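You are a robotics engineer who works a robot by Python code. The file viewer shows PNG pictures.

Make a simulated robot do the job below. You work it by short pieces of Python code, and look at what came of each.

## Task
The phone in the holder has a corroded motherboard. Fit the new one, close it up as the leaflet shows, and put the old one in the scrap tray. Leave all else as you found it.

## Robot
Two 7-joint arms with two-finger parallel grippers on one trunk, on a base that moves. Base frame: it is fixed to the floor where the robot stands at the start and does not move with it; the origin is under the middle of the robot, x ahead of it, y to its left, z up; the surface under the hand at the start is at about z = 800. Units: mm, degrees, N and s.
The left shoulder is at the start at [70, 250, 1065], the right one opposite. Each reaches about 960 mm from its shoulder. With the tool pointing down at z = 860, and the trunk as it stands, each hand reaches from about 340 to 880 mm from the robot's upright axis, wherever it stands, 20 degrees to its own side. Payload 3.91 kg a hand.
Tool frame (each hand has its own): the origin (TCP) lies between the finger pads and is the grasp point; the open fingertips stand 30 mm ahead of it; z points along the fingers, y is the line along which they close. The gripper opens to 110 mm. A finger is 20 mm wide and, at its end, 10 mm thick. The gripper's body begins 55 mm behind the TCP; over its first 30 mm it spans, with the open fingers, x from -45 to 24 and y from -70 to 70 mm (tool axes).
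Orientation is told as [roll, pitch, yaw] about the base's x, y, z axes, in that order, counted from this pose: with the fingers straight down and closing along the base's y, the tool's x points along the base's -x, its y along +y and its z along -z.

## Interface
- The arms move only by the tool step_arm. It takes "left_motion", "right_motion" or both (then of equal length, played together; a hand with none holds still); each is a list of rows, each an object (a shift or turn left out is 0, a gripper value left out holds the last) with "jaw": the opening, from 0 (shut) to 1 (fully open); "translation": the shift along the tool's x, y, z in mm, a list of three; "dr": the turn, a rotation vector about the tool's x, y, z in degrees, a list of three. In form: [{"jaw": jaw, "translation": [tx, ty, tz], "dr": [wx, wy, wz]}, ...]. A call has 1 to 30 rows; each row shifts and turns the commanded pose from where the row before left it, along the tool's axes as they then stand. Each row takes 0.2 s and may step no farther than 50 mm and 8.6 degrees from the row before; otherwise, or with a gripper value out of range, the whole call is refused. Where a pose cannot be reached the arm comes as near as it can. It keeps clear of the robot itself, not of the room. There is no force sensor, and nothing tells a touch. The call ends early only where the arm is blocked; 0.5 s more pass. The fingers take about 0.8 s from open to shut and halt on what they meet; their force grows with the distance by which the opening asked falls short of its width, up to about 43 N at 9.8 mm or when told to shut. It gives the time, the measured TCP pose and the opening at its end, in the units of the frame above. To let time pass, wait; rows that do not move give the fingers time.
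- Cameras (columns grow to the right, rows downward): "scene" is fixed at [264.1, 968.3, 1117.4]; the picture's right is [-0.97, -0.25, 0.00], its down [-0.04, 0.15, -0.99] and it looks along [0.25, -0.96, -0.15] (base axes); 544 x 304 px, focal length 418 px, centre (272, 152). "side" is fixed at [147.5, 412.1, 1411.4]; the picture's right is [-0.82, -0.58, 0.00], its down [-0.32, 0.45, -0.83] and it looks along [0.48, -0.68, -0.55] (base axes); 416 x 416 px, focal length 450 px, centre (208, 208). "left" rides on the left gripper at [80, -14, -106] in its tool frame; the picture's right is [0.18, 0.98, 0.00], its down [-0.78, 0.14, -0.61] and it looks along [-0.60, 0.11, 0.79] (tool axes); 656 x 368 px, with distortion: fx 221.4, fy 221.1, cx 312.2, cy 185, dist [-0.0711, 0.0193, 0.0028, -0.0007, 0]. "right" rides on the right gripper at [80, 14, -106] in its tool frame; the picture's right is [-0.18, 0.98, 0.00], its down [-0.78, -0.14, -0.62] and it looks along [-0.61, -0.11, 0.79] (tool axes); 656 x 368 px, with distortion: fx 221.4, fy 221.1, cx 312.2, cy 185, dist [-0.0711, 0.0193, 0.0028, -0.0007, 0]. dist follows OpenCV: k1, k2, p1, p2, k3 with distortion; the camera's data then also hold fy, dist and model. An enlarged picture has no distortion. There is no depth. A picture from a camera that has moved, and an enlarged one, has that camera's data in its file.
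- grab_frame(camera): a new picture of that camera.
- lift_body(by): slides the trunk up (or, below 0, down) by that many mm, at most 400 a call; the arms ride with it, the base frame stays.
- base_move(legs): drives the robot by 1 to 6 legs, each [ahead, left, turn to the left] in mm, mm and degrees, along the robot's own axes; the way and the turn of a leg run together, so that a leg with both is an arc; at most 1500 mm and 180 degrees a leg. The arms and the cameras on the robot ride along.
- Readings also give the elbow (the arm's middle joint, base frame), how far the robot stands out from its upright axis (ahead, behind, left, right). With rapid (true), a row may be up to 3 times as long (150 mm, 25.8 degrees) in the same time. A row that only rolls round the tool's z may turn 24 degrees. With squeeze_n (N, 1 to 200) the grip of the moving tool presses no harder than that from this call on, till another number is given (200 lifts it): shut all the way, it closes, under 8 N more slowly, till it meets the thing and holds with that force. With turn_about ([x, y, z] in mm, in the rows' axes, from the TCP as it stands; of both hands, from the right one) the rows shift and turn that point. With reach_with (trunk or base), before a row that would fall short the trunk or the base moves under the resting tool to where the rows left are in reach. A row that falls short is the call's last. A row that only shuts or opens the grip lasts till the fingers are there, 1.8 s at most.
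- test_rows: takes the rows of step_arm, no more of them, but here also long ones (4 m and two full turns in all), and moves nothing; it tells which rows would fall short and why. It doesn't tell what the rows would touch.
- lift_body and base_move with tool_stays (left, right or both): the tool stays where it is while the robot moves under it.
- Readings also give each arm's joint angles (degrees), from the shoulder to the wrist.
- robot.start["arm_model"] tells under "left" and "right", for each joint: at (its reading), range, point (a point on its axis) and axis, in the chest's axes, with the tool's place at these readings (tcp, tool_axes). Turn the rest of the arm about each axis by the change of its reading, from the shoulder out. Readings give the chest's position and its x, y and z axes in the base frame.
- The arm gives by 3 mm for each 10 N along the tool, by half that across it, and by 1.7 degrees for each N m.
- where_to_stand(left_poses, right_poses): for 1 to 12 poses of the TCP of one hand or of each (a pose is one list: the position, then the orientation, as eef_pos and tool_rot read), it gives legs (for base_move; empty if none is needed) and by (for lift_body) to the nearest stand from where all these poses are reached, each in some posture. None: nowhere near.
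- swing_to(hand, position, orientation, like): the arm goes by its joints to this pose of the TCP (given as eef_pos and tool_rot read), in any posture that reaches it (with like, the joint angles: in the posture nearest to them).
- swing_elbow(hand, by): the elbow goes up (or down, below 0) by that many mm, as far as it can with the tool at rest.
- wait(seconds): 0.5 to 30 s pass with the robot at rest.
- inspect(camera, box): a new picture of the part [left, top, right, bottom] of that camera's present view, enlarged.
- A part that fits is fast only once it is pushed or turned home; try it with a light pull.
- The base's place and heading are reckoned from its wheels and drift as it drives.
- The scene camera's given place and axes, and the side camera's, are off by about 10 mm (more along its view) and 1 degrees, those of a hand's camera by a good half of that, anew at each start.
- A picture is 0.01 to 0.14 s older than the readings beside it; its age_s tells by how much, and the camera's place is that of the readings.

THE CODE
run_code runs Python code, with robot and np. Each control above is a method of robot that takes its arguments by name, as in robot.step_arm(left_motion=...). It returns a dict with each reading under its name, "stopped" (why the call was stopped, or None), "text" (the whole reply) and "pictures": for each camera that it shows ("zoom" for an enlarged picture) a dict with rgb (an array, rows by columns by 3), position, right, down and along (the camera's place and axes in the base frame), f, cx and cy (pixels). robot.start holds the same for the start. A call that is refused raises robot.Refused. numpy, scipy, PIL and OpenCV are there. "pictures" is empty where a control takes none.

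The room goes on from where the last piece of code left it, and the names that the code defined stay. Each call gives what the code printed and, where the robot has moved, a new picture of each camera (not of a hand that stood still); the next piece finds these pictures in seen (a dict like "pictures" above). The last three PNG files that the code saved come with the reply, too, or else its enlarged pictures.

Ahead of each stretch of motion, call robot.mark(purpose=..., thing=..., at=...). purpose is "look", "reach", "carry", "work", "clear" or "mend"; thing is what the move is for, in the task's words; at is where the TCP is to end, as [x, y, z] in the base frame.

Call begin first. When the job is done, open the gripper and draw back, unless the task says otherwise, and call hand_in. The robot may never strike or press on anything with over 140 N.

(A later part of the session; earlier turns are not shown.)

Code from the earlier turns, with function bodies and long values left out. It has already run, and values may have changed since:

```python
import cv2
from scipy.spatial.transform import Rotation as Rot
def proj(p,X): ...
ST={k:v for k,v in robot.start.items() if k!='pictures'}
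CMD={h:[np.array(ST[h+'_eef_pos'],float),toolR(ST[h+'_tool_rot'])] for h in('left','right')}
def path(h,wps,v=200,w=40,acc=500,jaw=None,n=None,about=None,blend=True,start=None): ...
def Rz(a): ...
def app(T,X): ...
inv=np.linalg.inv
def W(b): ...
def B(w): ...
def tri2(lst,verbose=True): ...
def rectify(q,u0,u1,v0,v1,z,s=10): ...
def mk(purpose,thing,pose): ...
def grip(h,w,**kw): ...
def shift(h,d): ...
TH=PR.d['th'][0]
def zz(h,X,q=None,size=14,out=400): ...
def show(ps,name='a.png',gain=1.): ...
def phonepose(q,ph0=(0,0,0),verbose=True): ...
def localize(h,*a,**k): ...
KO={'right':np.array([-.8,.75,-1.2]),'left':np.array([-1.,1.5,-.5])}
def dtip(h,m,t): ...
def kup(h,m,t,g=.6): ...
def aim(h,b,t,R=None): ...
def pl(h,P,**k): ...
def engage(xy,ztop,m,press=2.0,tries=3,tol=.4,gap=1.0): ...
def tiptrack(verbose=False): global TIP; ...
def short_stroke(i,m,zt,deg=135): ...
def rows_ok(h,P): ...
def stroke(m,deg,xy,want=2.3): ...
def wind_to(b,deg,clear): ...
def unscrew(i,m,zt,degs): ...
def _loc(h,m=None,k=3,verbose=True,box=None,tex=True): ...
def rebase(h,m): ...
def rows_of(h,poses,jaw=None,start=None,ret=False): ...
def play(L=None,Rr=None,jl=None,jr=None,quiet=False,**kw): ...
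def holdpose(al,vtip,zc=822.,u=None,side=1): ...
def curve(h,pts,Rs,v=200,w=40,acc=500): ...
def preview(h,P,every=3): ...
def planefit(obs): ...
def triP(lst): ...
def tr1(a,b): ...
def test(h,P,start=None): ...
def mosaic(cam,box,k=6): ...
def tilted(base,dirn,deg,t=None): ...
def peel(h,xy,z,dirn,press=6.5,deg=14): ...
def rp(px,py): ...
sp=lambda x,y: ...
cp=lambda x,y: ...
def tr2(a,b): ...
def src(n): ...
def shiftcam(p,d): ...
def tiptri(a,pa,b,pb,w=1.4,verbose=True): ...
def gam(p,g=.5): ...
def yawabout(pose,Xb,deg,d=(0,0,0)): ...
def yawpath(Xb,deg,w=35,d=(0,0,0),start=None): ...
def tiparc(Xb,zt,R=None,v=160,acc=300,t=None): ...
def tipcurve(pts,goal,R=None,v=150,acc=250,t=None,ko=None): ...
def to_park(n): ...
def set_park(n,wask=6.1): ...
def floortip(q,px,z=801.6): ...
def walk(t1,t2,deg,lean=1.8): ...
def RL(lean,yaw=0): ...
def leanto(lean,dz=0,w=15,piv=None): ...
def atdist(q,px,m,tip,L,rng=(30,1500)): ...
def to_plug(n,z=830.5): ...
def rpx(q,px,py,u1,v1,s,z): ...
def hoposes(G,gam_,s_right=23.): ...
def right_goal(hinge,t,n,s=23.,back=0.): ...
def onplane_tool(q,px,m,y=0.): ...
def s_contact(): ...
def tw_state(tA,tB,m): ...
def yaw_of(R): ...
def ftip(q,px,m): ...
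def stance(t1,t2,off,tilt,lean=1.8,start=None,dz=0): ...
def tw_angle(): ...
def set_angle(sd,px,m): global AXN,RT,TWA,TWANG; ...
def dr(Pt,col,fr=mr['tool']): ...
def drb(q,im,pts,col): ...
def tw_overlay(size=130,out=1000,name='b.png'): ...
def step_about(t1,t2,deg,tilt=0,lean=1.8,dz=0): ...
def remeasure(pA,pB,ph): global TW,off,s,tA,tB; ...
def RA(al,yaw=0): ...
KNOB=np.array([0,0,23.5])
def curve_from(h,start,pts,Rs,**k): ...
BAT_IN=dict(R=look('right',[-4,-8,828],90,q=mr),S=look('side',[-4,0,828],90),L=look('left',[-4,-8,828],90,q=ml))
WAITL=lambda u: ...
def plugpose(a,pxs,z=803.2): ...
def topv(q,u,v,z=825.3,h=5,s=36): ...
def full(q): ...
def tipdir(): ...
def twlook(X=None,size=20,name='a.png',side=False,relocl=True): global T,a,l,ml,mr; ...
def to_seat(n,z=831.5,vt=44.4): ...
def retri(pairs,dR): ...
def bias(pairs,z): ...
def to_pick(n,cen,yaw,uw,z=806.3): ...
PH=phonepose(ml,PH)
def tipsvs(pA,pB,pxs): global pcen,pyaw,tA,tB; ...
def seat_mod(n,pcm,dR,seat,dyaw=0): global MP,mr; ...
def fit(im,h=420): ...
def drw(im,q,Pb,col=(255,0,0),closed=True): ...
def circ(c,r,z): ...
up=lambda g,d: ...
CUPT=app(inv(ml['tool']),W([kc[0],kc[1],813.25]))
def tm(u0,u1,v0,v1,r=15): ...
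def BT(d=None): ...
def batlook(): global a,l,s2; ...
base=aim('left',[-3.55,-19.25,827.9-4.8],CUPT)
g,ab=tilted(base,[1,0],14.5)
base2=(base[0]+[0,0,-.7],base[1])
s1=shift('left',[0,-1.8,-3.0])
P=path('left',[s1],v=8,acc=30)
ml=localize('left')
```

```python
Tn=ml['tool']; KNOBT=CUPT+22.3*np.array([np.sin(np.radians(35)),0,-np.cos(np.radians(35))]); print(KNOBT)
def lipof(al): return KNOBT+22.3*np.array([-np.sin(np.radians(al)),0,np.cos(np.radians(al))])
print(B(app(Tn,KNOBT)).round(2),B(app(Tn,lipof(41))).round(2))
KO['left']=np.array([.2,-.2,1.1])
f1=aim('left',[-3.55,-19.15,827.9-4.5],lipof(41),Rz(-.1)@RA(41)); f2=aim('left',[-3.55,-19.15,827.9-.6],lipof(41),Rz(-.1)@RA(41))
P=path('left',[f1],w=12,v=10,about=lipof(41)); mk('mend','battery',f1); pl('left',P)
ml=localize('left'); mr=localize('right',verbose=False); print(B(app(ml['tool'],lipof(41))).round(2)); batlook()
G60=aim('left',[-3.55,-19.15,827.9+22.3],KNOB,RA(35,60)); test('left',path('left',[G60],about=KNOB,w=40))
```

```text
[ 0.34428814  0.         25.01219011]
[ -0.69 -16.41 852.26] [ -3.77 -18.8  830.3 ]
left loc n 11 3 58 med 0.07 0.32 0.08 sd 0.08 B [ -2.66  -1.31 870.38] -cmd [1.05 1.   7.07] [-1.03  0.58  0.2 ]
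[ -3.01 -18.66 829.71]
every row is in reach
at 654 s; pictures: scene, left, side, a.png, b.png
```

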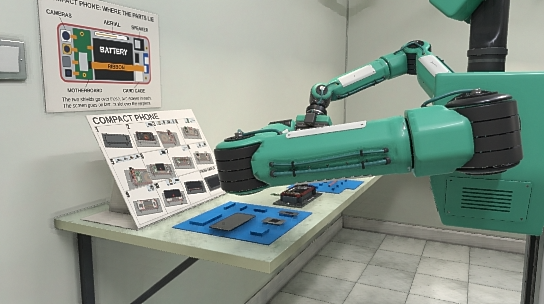

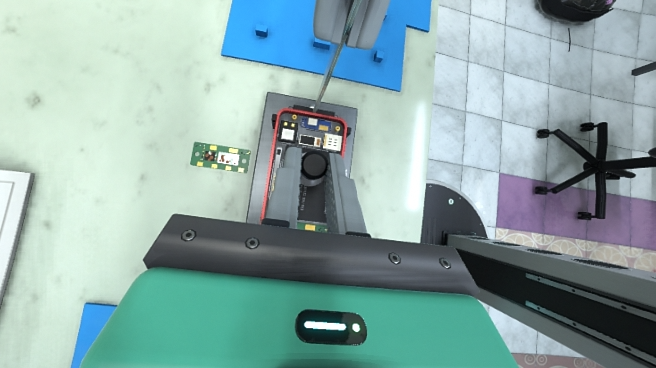

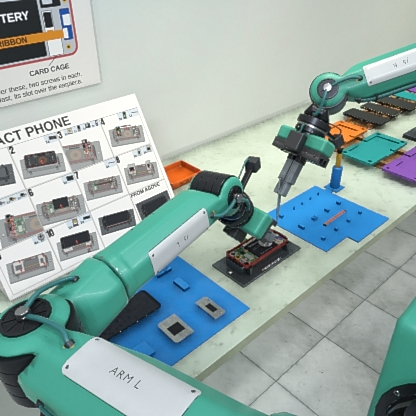

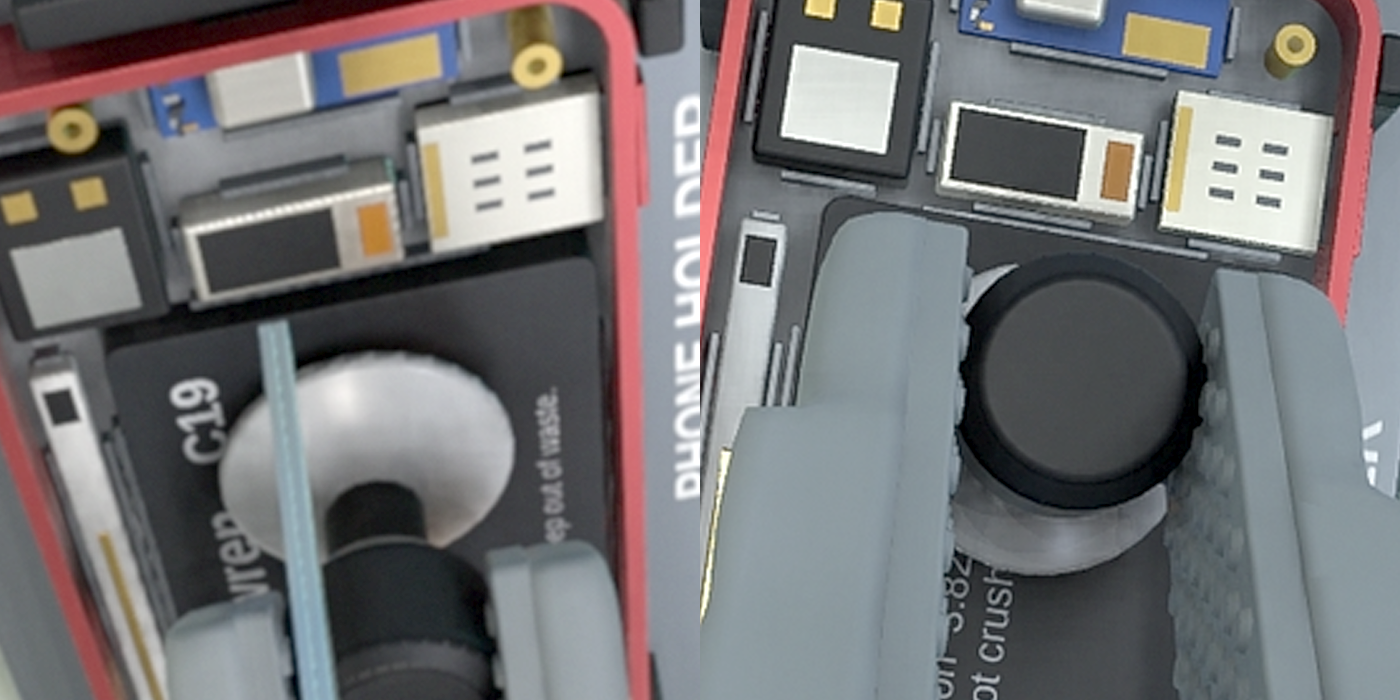

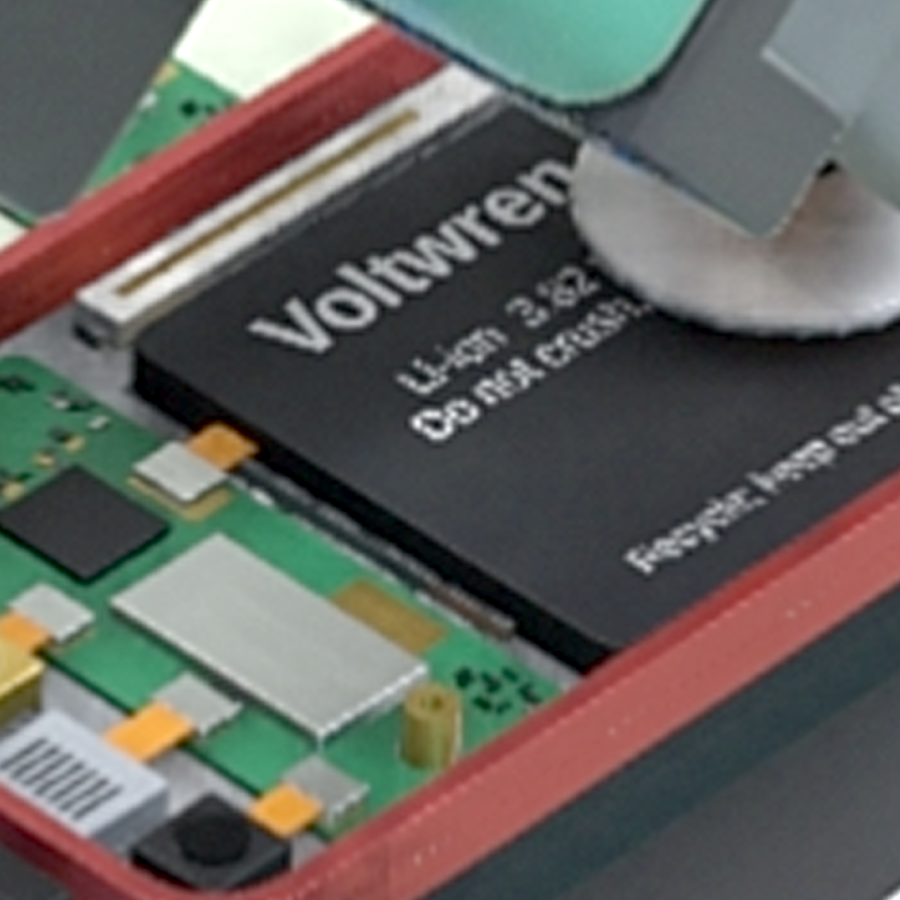

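```python
print({k:ST[k] for k in ST if k.startswith('left') or 'chest' in k}); print(CMD['left'][0], B(CMD['left'][0]))
sc=zz('scene',[-3,-10,845],None,150,700); s3=zz('side',[-3,-15,840],None,90,700); show([gam(sc,.7),gam(s3,.7)],'a.png')
a3=zz('right',[-3,-19,840],mr,70,900); im=gam(a3,.7).copy(); drw(im,a3,circ([-3.55,-19.15],14,828.3)); drw(im,a3,circ([-3.55,-19.15],10,843),(0,255,0)); show([im],'b.png')
```

```text
{'left_eef_pos': [486.5, -258.0, 871.2], 'left_tool_rot': [0.5, 41.9, 78.7], 'left_width': 18.7, 'left_joint angles': [80.1, 10.7, -85.1, 94.7, -90.5, 52.6, -13.1], 'left_elbow': [501.3, 235.7, 993.0], 'chest position': [3.2, -1.5, 1058.2], 'chest axes': [[0.9902, -0.1397, -0.0027], [0.1397, 0.9902, 0.0007], [0.0026, -0.0011, 1.0]], "left joints allow a turn about the tool's z of": [150.0, -180.0]}
[ 488.14859663 -255.17984082  863.31143054] [ -3.70247915  -2.30367089 863.30999249]
at 654 s; pictures: a.png, b.png
```

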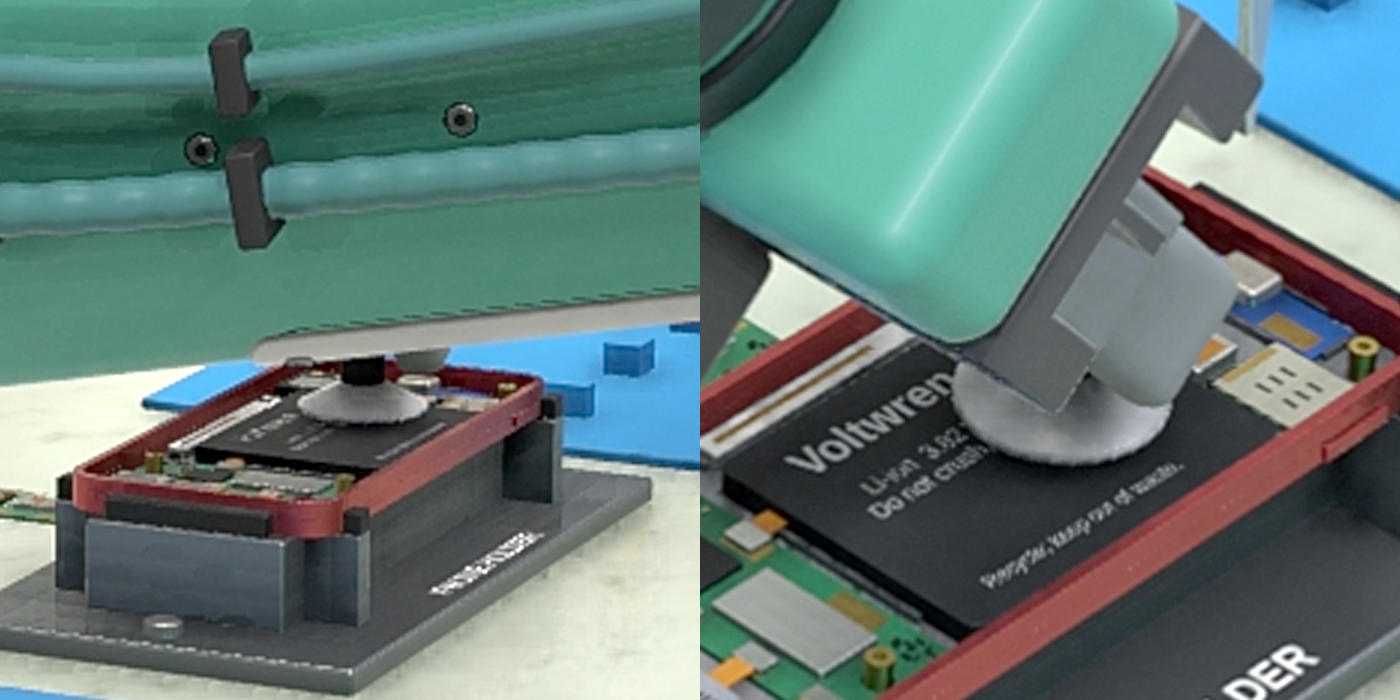

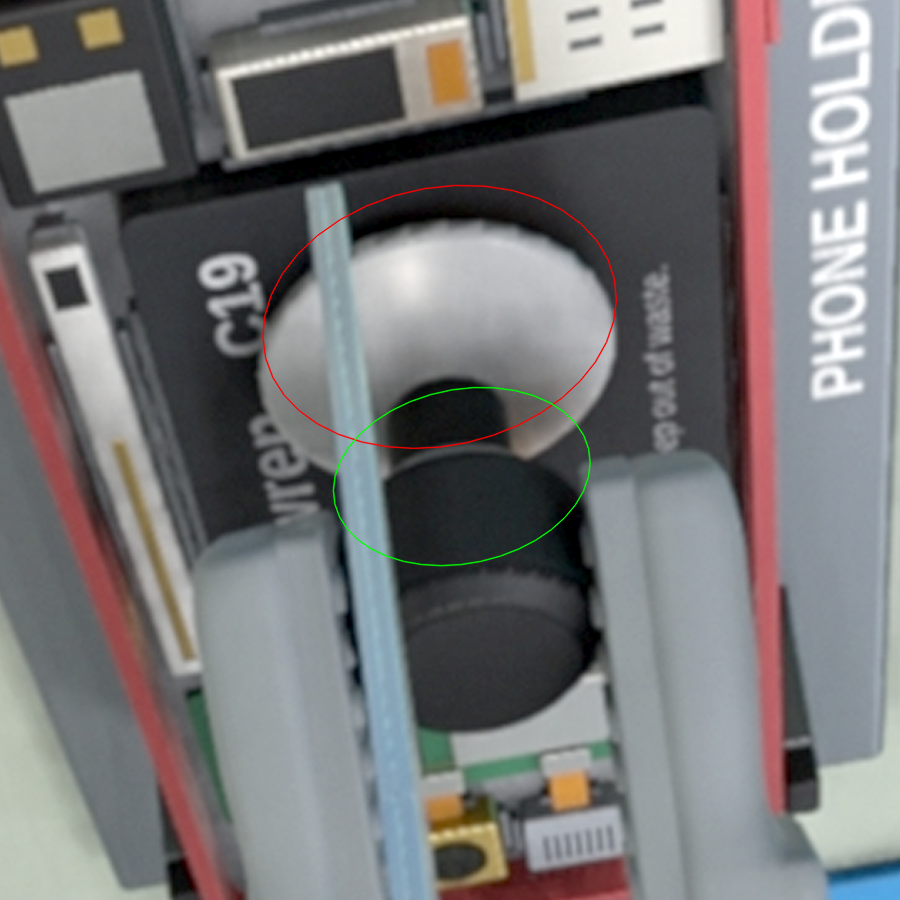

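```python
s1=shift('left',[0,0,4.]); s2_=shift('left',[1.5,1.2,6.2])
mk('mend','suction cup',s2_); pl('left',[s1,s2_,s2_,s2_],jl=34)
ml=localize('left'); print(B(app(ml['tool'],KNOBT)).round(2))
a3=zz('right',[-3,-19,840],mr,70,700); l=zz('left',[-3,-19,840],ml,60,700); show([gam(a3,.7),gam(l,.7)],'a.png'); s2=zz('side',[-3.2,15,828],None,60,900); show([gam(s2,.7)],'b.png')
```

```text
left loc n 10 3 54 med 0.06 0.29 0.09 sd 0.09 B [ -2.11  -2.04 870.61] -cmd [ 0.1  -0.91  1.04] [0.13 0.3  0.1 ]
[ -2.19 -18.64 851.9 ]
at 655 s; pictures: scene, left, side, a.png, b.png
```

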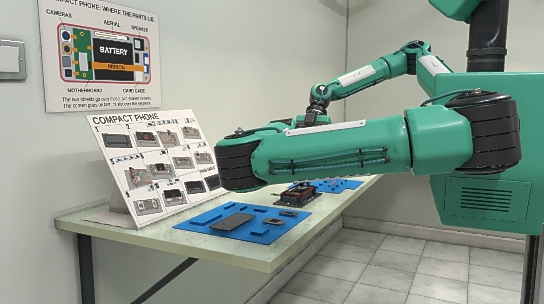

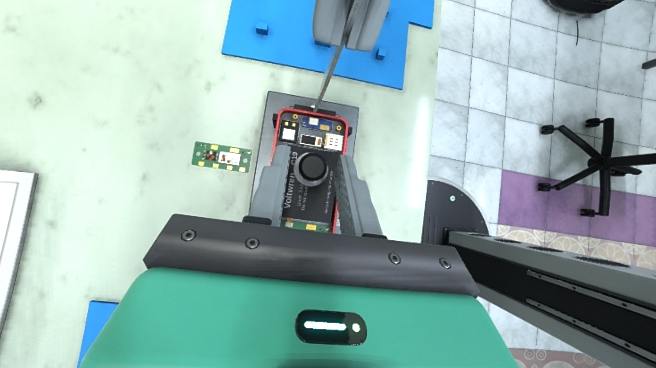

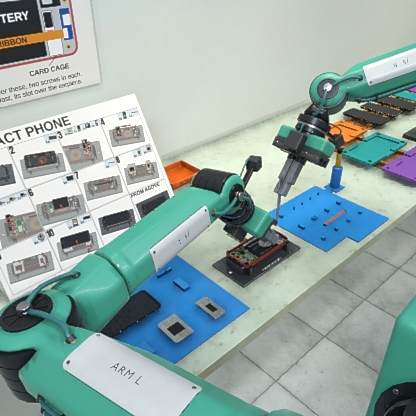

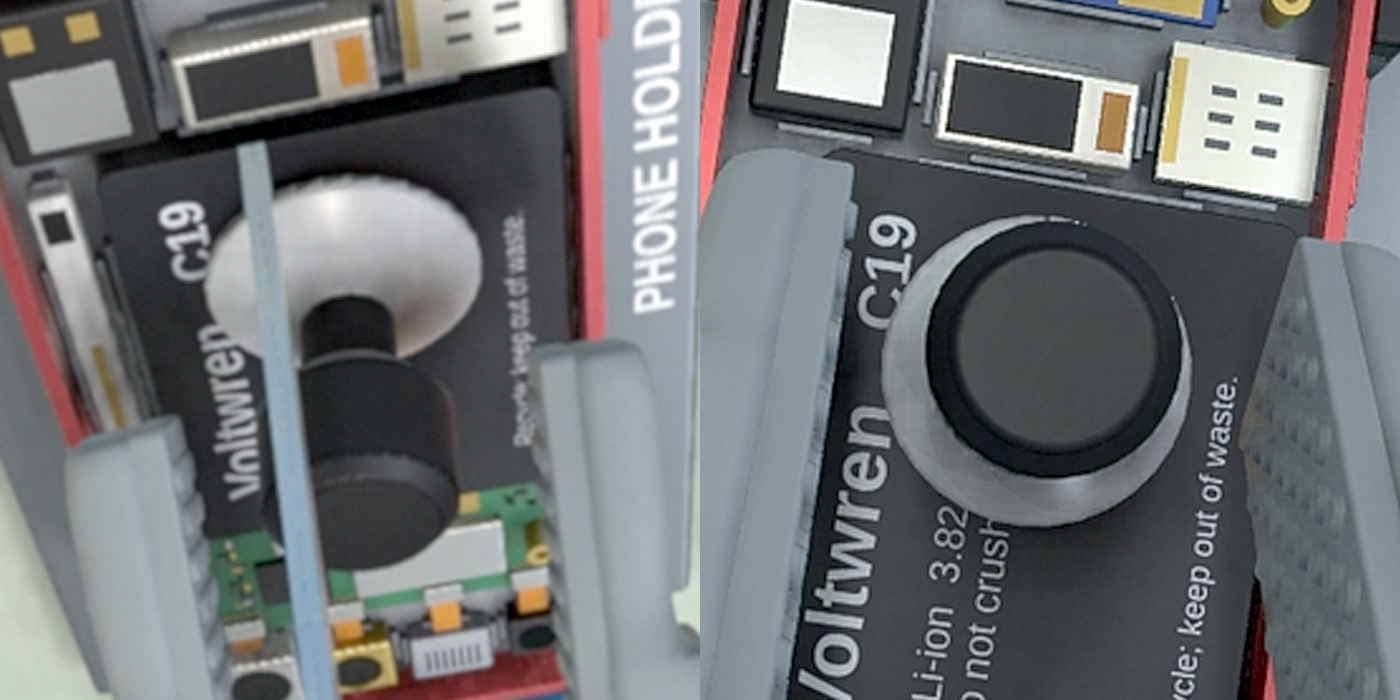

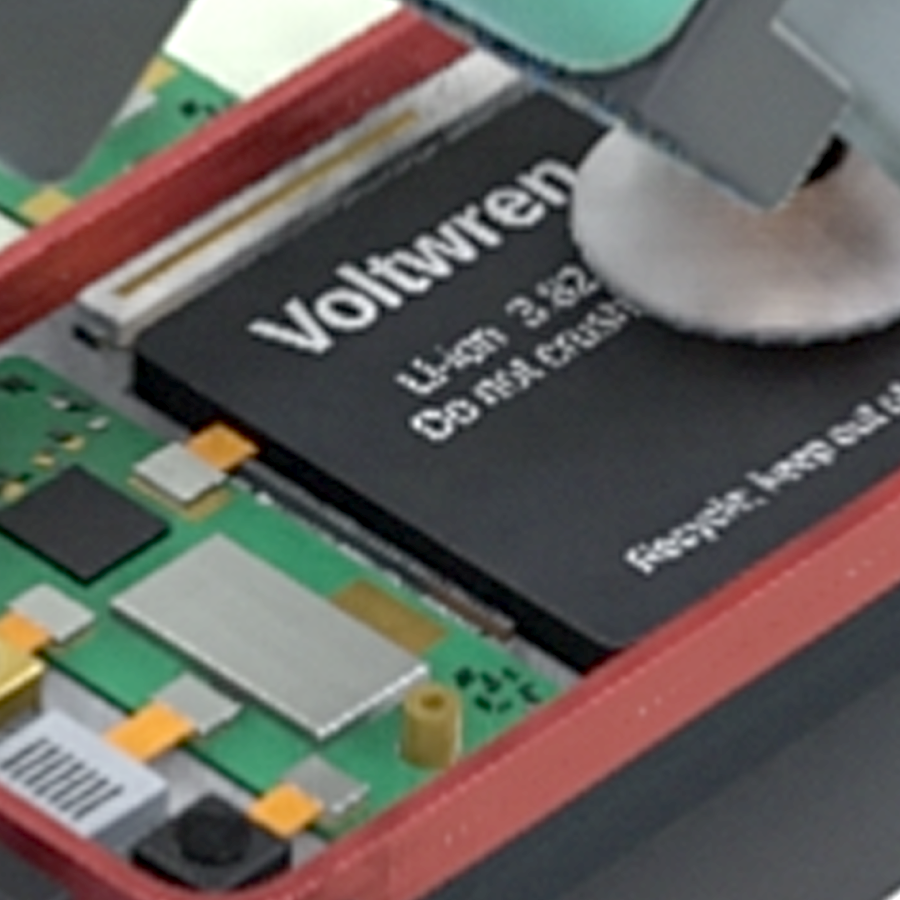

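```python
kt=B(tri2([(a3,366,521),(l,358,346)])); lc=B(tri2([(a3,343,271),(l,337,370)])); ax=(kt-lc)/np.linalg.norm(kt-lc); print(np.linalg.norm(kt-lc),np.degrees(np.arcsin(ax[:2])))
```

```text
B [ -1.89 -16.87 858.3 ] miss [0.28, 0.28]
B [ -3.27 -18.38 829.95] miss [0.12, 0.12]
28.429867371238533 [2.78474867 3.05670634]
at 655 s; pictures: none, as the robot has not moved
```

```python
D60=np.array([np.cos(np.radians(60)),np.sin(np.radians(60))]); R60=RA(35,60)
lipc=kt-ax*29.0; print(lipc)
Rt=Rz(TH)@Rot.from_rotvec(np.cross([0,0,1],ax)).as_matrix()@Rz(-TH)@R60
KO['left']=np.array([.3,-.5,.9]); CUPT=np.array([-12.26,0,42.48]); g=aim('left',lipc,CUPT,Rt)
P=path('left',[g],about=KNOBT,w=45,v=60)
if test('left',P):
    mk('mend','suction cup',g); pl('left',P,jl=[34]*(len(P)-2)+[28,28]); ml=localize('left'); print(B(app(ml['tool'],CUPT)).round(2))
    a3=zz('right',[-3,-19,840],mr,70,700); l=zz('left',[-3,-19,840],ml,60,700); show([gam(a3,.7),gam(l,.7)],'a.png')
```

```text
[ -3.30146791 -18.4126952  829.37908353]
every row is in reach
left loc n 19 4 25 med 0.1 0.18 0.06 sd 0.05 B [-12.96  -9.46 871.04] -cmd [ 0.96 -0.94  0.6 ] [-0.13  0.18 -0.03]
[ -2.73 -18.92 829.08]
at 657 s; pictures: scene, left, side, a.png
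```

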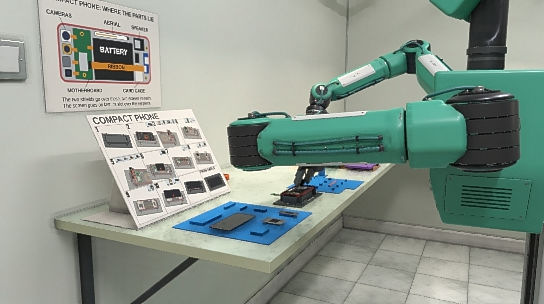

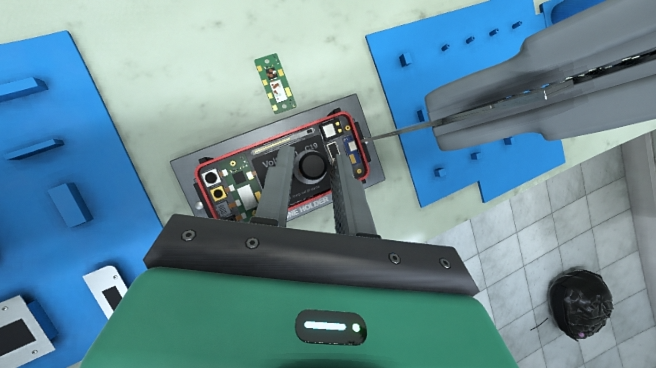

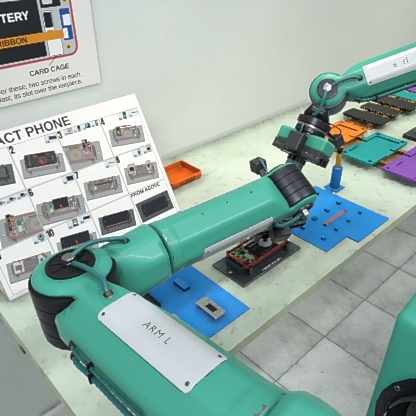

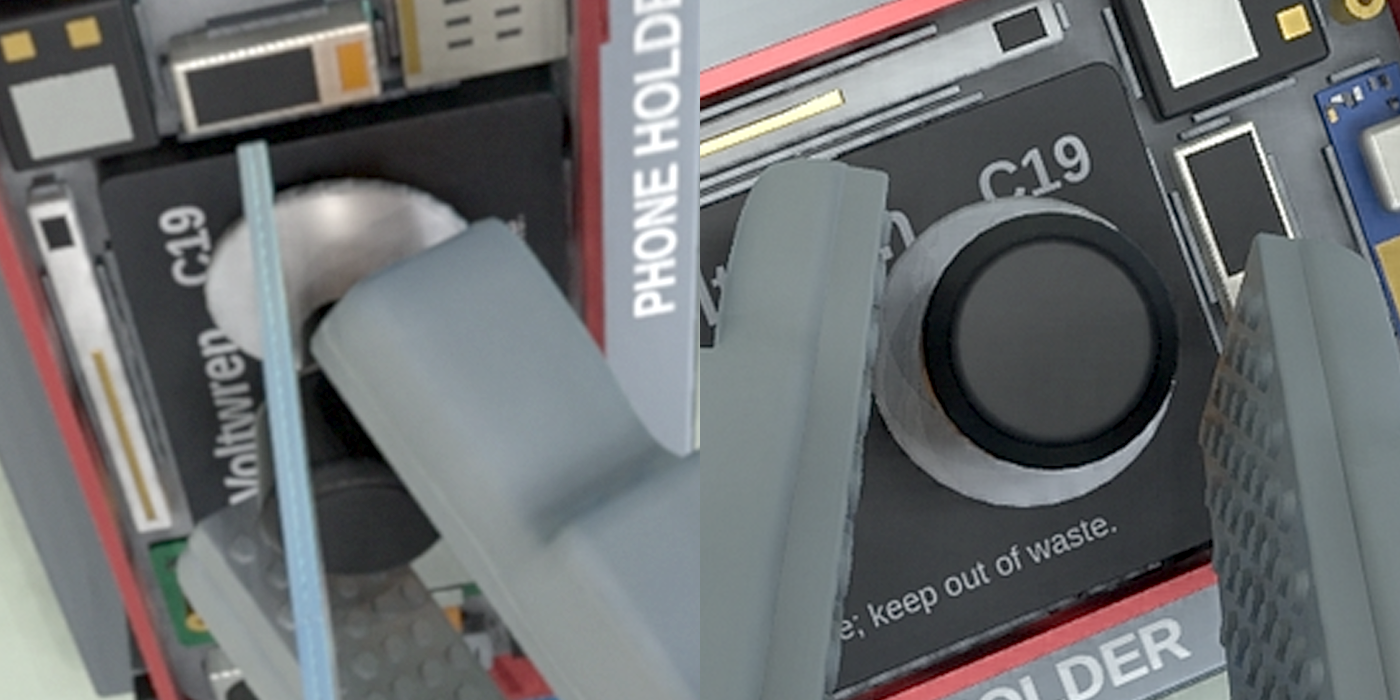

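```python
grip('left',0,squeeze_n=200,quiet=True); ml=localize('left',verbose=False); CUPT=app(inv(ml['tool']),W(lipc)); print(CUPT.round(2),ST['left_width']); CUPT[1]=0
kup('left',ml,CUPT,.7); KO['left'][2]=.8
base=aim('left',[-3.5,-18.9,828.0-5.2],CUPT,R60); g0,ab=tilted(base,D60,4.5); g1,_=tilted(base,D60,16.5)
P=path('left',[g0],v=12,acc=40)+path('left',[g1],w=12,about=ab,start=g0)
if test('left',P):
    mk('clear','suction cup',g1); pl('left',P); ml=localize('left'); print(B(app(ml['tool'],CUPT)).round(2),B(app(ml['tool'],ab)).round(2))
    a3=zz('right',[-3,-19,832],mr,70,700); l=zz('left',[-3,-19,832],ml,70,700); show([gam(a3,.7),gam(l,.7)],'a.png'); s2=zz('side',[-3.2,0,828],None,80,900); show([gam(s2,.7)],'b.png')
```

```text
[-12.4    0.1   41.72] 18.4
every row is in reach
left loc n 17 4 20 med 0.09 0.29 0.1 sd 0.08 B [ -9.83  -1.33 870.77] -cmd [ 0.03 -0.58  5.19] [-0.39 -0.3   0.1 ]
[ -3.51 -18.59 831.32] [  3.19  -6.97 827.3 ]
at 661 s; pictures: scene, left, side, a.png, b.png
```

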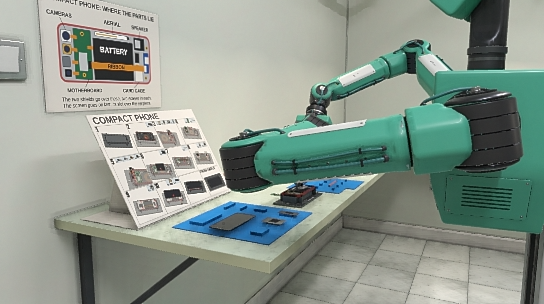

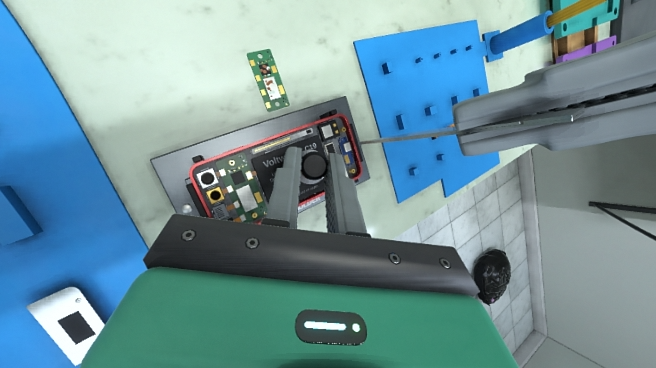

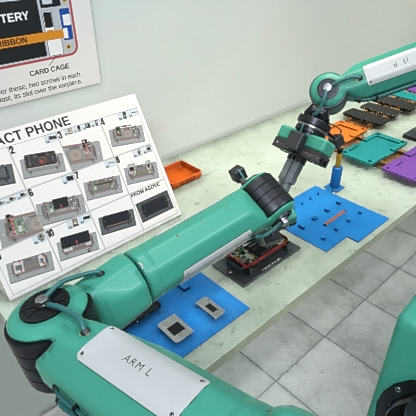

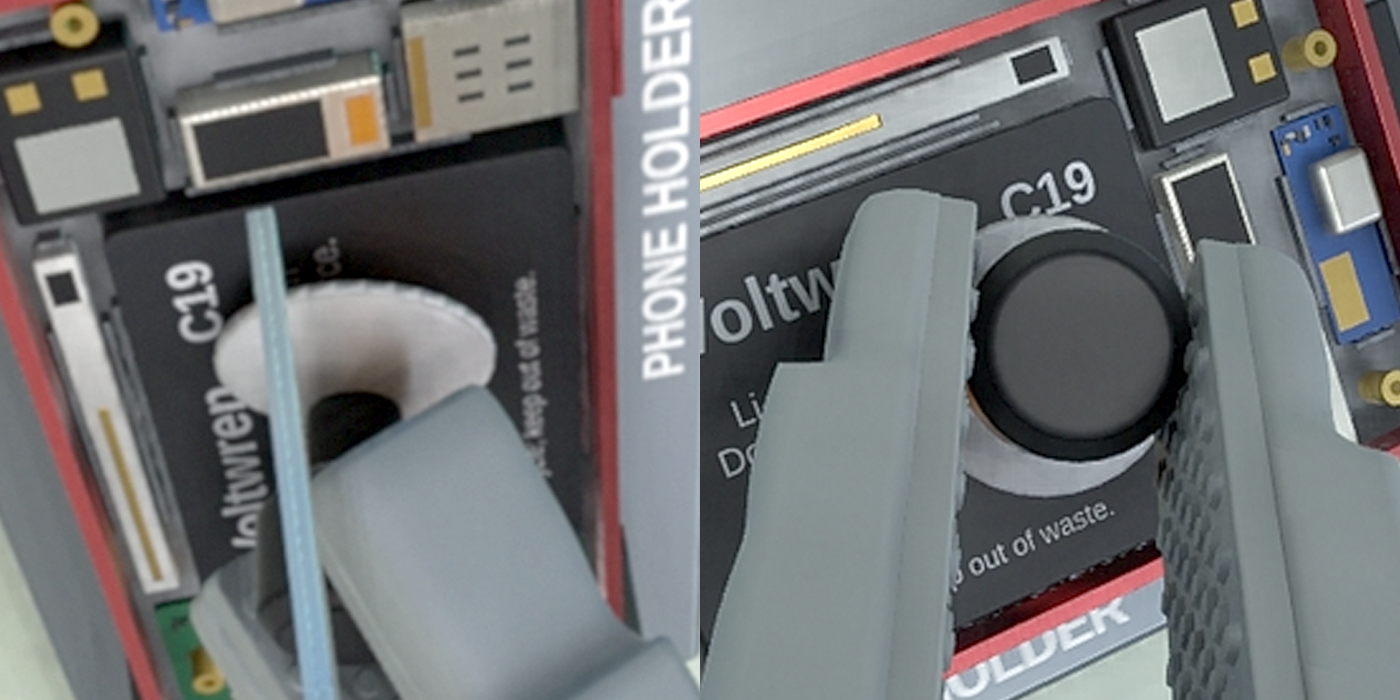

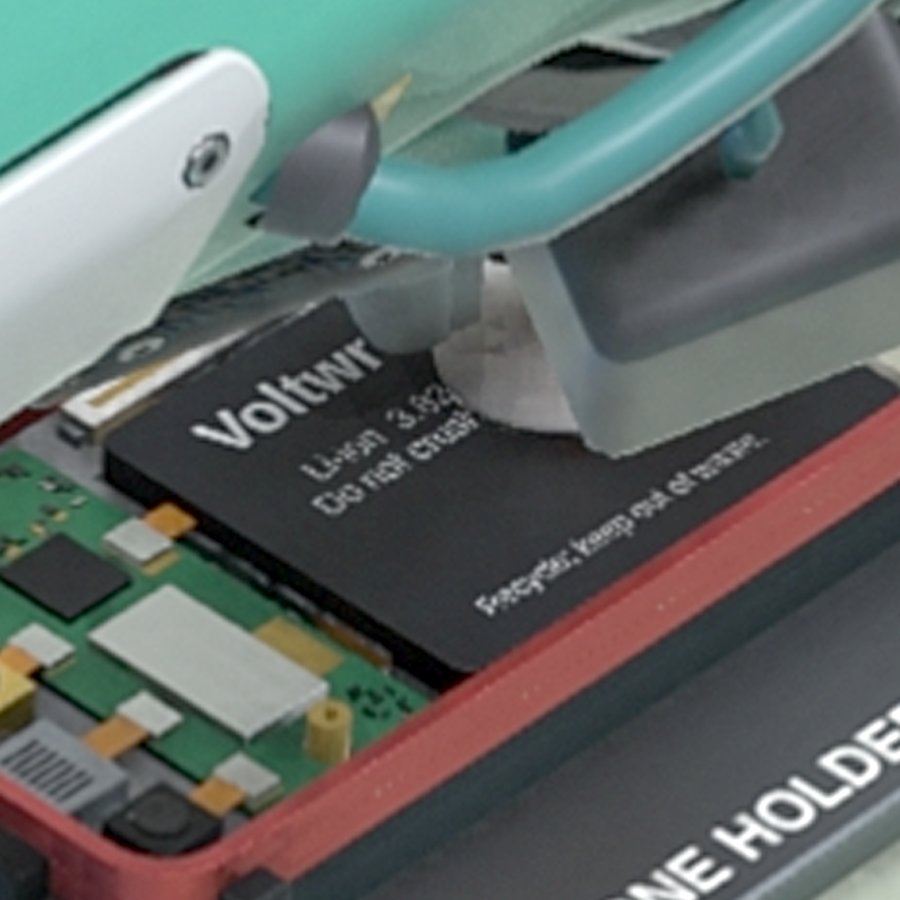

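```python
g=shift('left',[0,0,12]); mk('clear','suction cup',g); pl('left',path('left',[g],v=15,acc=40)); ml=localize('left'); mr=localize('right',verbose=False)
a3=zz('right',[-3,-19,832],mr,70,700); l=zz('left',[-3,-8,828],ml,80,700); show([gam(a3,.7),gam(l,.7)],'a.png'); s2=zz('side',[-3.2,15,828],None,60,900); show([gam(s2,.7)],'b.png')
```

```text
left loc n 17 4 23 med 0.08 0.29 0.11 sd 0.08 B [-10.12  -1.42 878.12] -cmd [-0.28 -0.66  0.57] [0.07 0.21 0.19]
at 662 s; pictures: scene, left, side, a.png, b.png
```

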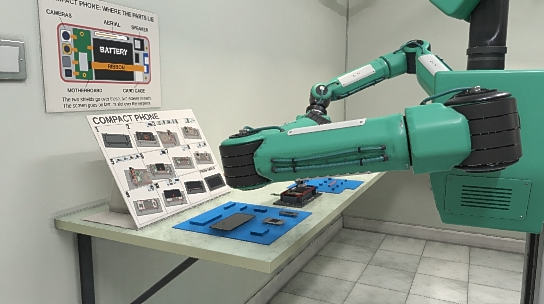

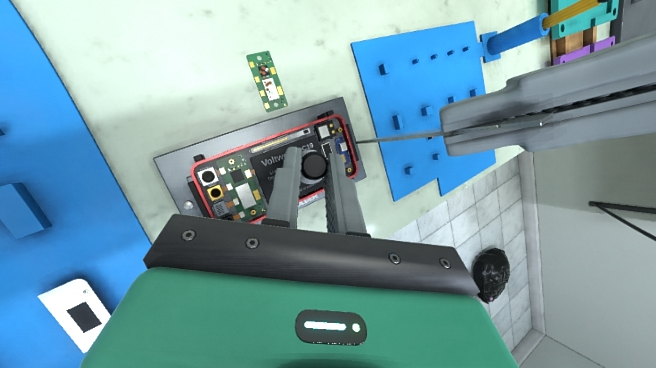

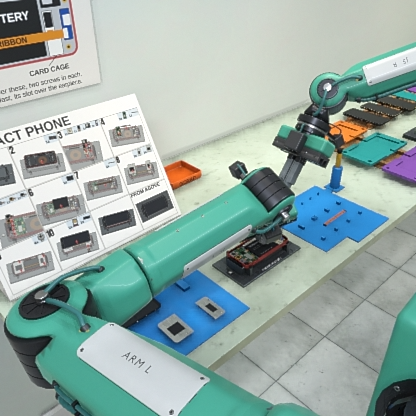

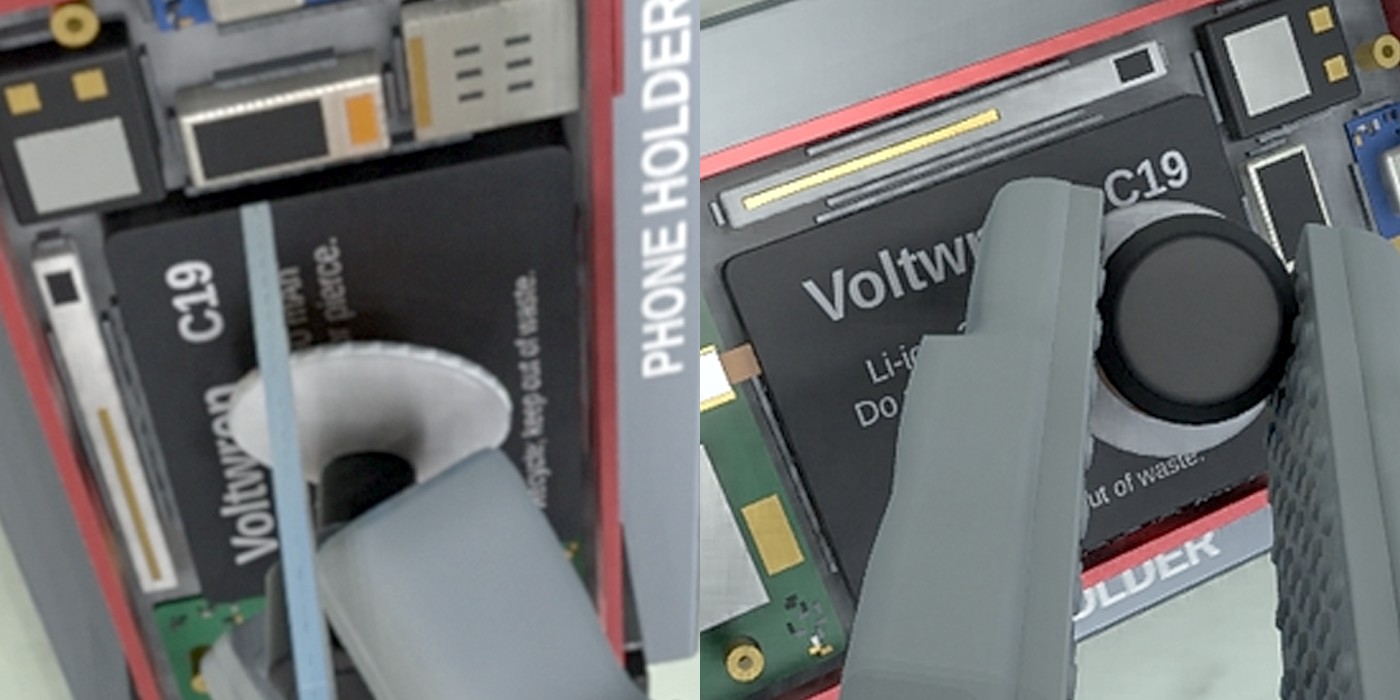

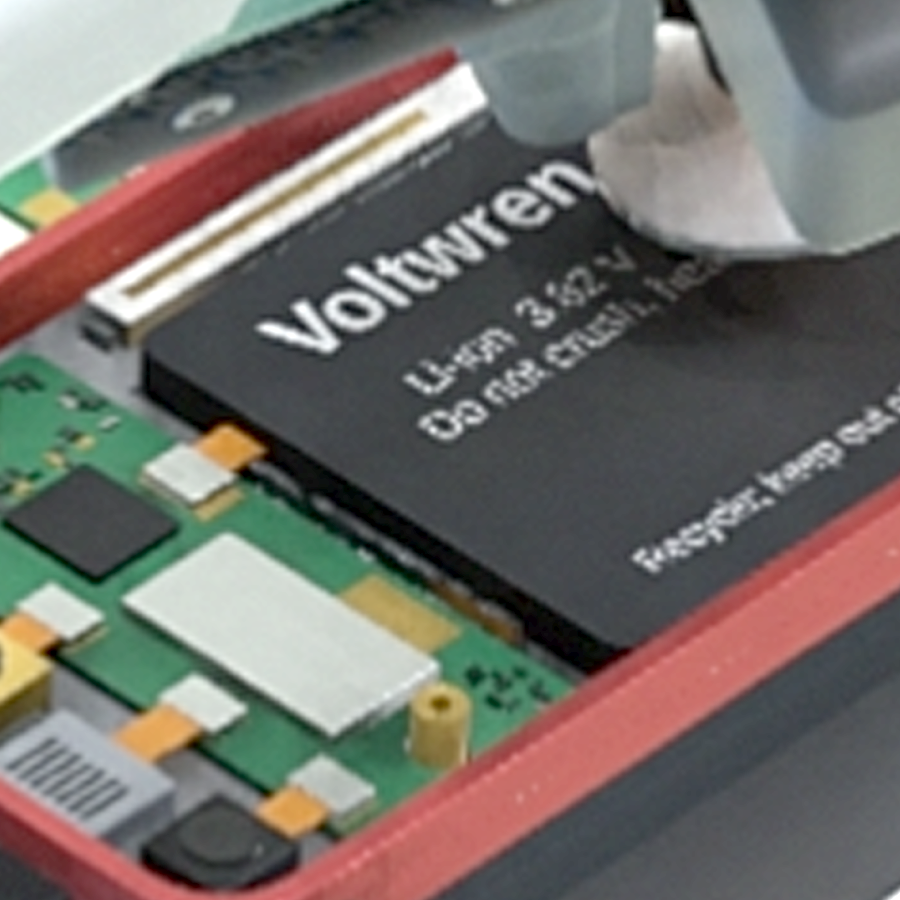

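```python
print(phonepose(mr,PH),phonepose(ml,PH))
aw=zz('right',[-3,-20,828],mr,70,1000); lw=zz('left',[-3,-5,828],ml,90,1200)
r0=rectify(BAT_IN['R'],-32,24,-46,10,828.2,9); r1=rectify(aw,-32,24,-46,10,828.2,9); r2=rectify(lw,-32,24,-46,36,828.2,9)
show([gam(r0,.6),gam(r1,.6)],'a.png'); show([gam(r2,.6),gam(rectify(BAT_IN['L'],-32,24,-46,36,828.2,9),.6)],'b.png')
sw=zz('side',[-3,5,828],None,80,1000); show([gam(rectify(BAT_IN['S'],-32,24,-20,36,828.2,11),.6),gam(rectify(sw,-32,24,-20,36,828.2,11),.6)],'c.png')
```

```text
phone [-0.08  0.1  -0.1 ] [('on', 19, np.float64(-0.18)), ('of', 29, np.float64(-0.01)), ('ir', 25, np.float64(-0.02))]
 phone [-0.37  0.09  0.01] [('on', 10, np.float64(-0.22)), ('of', 30, np.float64(-0.01)), ('or', 30, np.float64(-0.01)), ('ol', 24, np.float64(-0.41))]
[-0.08097697  0.09608514 -0.09915677] [-0.36603696  0.08874394  0.01194726]
at 662 s; pictures: a.png, b.png, c.png
```

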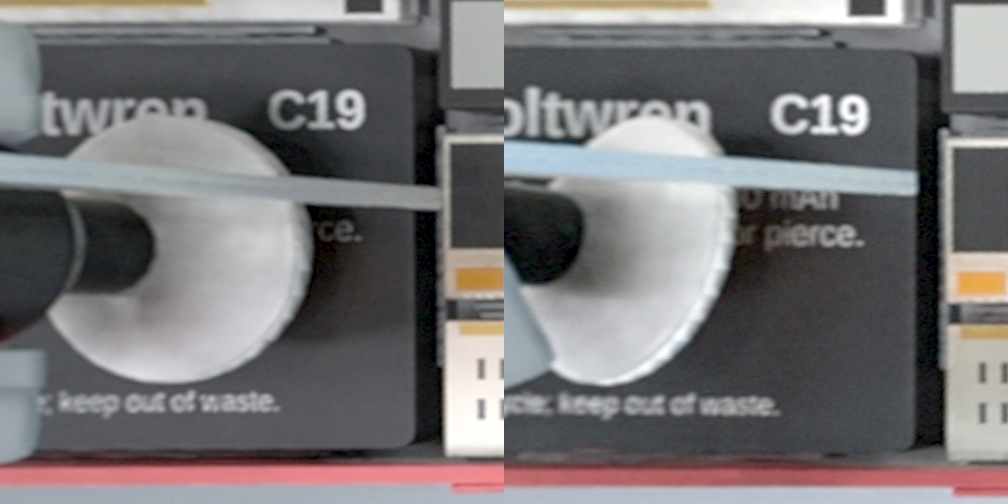

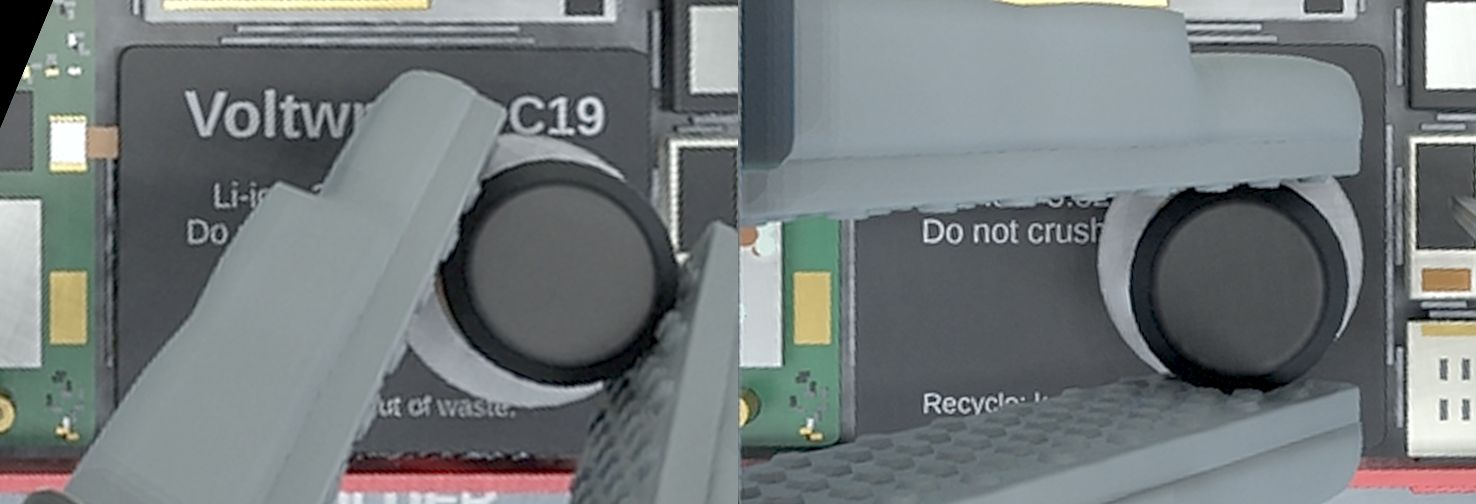

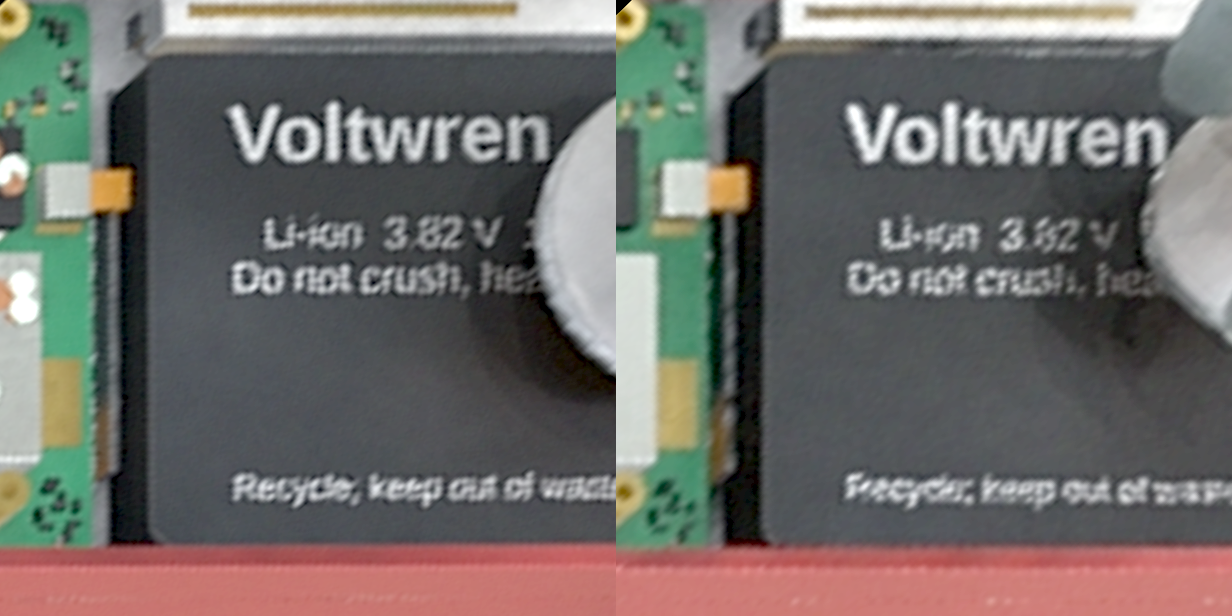

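```python
def edgefit(q,z,axis,c0,lo,hi,rad=1.0,sign=0,s=20,step=2.):
    "edge at coordinate axis=c0 running from lo to hi along the other axis"
    out=[]
    for t in np.arange(lo,hi,step):
        cs=np.arange(c0-rad,c0+rad,1/s); ts=np.linspace(t,t+step,12); C,Tt=np.meshgrid(cs,ts)
        Pb=np.stack([C,Tt,np.full_like(C,z)] if axis==0 else [Tt,C,np.full_like(C,z)],-1); uv=proj(q,W(Pb)).astype(np.float32)-.5
        pr=cv2.remap(cv2.cvtColor(q['rgb'],cv2.COLOR_RGB2GRAY).astype(np.float32),uv[...,0],uv[...,1],cv2.INTER_CUBIC).mean(0)
        d=np.gradient(cv2.GaussianBlur(pr[None],(0,0),1.5)[0]); d=np.abs(d) if sign==0 else d*sign; out.append((t+step/2,cs[d.argmax()]))
    o=np.array(out); k=np.polyfit(o[:,0],o[:,1],1); r=o[:,1]-np.polyval(k,o[:,0]); ok=np.abs(r)<max(.08,2*np.median(np.abs(r))); k=np.polyfit(o[ok,0],o[ok,1],1)
    return np.polyval(k,(lo+hi)/2).round(2),round(np.degrees(k[0])*(-1 if axis==0 else 1),2),int(ok.sum()),len(o)
l1=zz('left',[15,-8,828],ml,70,1200); l2=zz('left',[-4,24,828],ml,52,1200)
print('bat +u',edgefit(l1,828.2,0,18.7,-33,20,.7,1)); print('aerial',edgefit(l1,827.4,0,21.8,-30,16,.8,1))
print('bat +v',edgefit(l2,828.2,1,22.7,-16,5,.7,-1),edgefit(l2,828.2,1,22.7,-16,5,.7,1)); print('board',edgefit(l2,825.3,1,26.,-24,4,.8))
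show([gam(rectify(l2,-30,24,14,36,826.5,22),.6)],'a.png')
l3=zz('left',[8,54,828],ml,40,1000); show([gam(l3,.7)],'b.png')
```

```text
bat +u (np.float64(19.08), np.float64(-0.23), 27, 27)
aerial (np.float64(21.55), np.float64(-0.07), 23, 23)
bat +v (np.float64(23.03), np.float64(-2.02), 7, 11) (np.float64(22.73), np.float64(-2.59), 8, 11)
board (np.float64(25.89), np.float64(-3.15), 12, 14)
at 662 s; pictures: a.png, b.png
```

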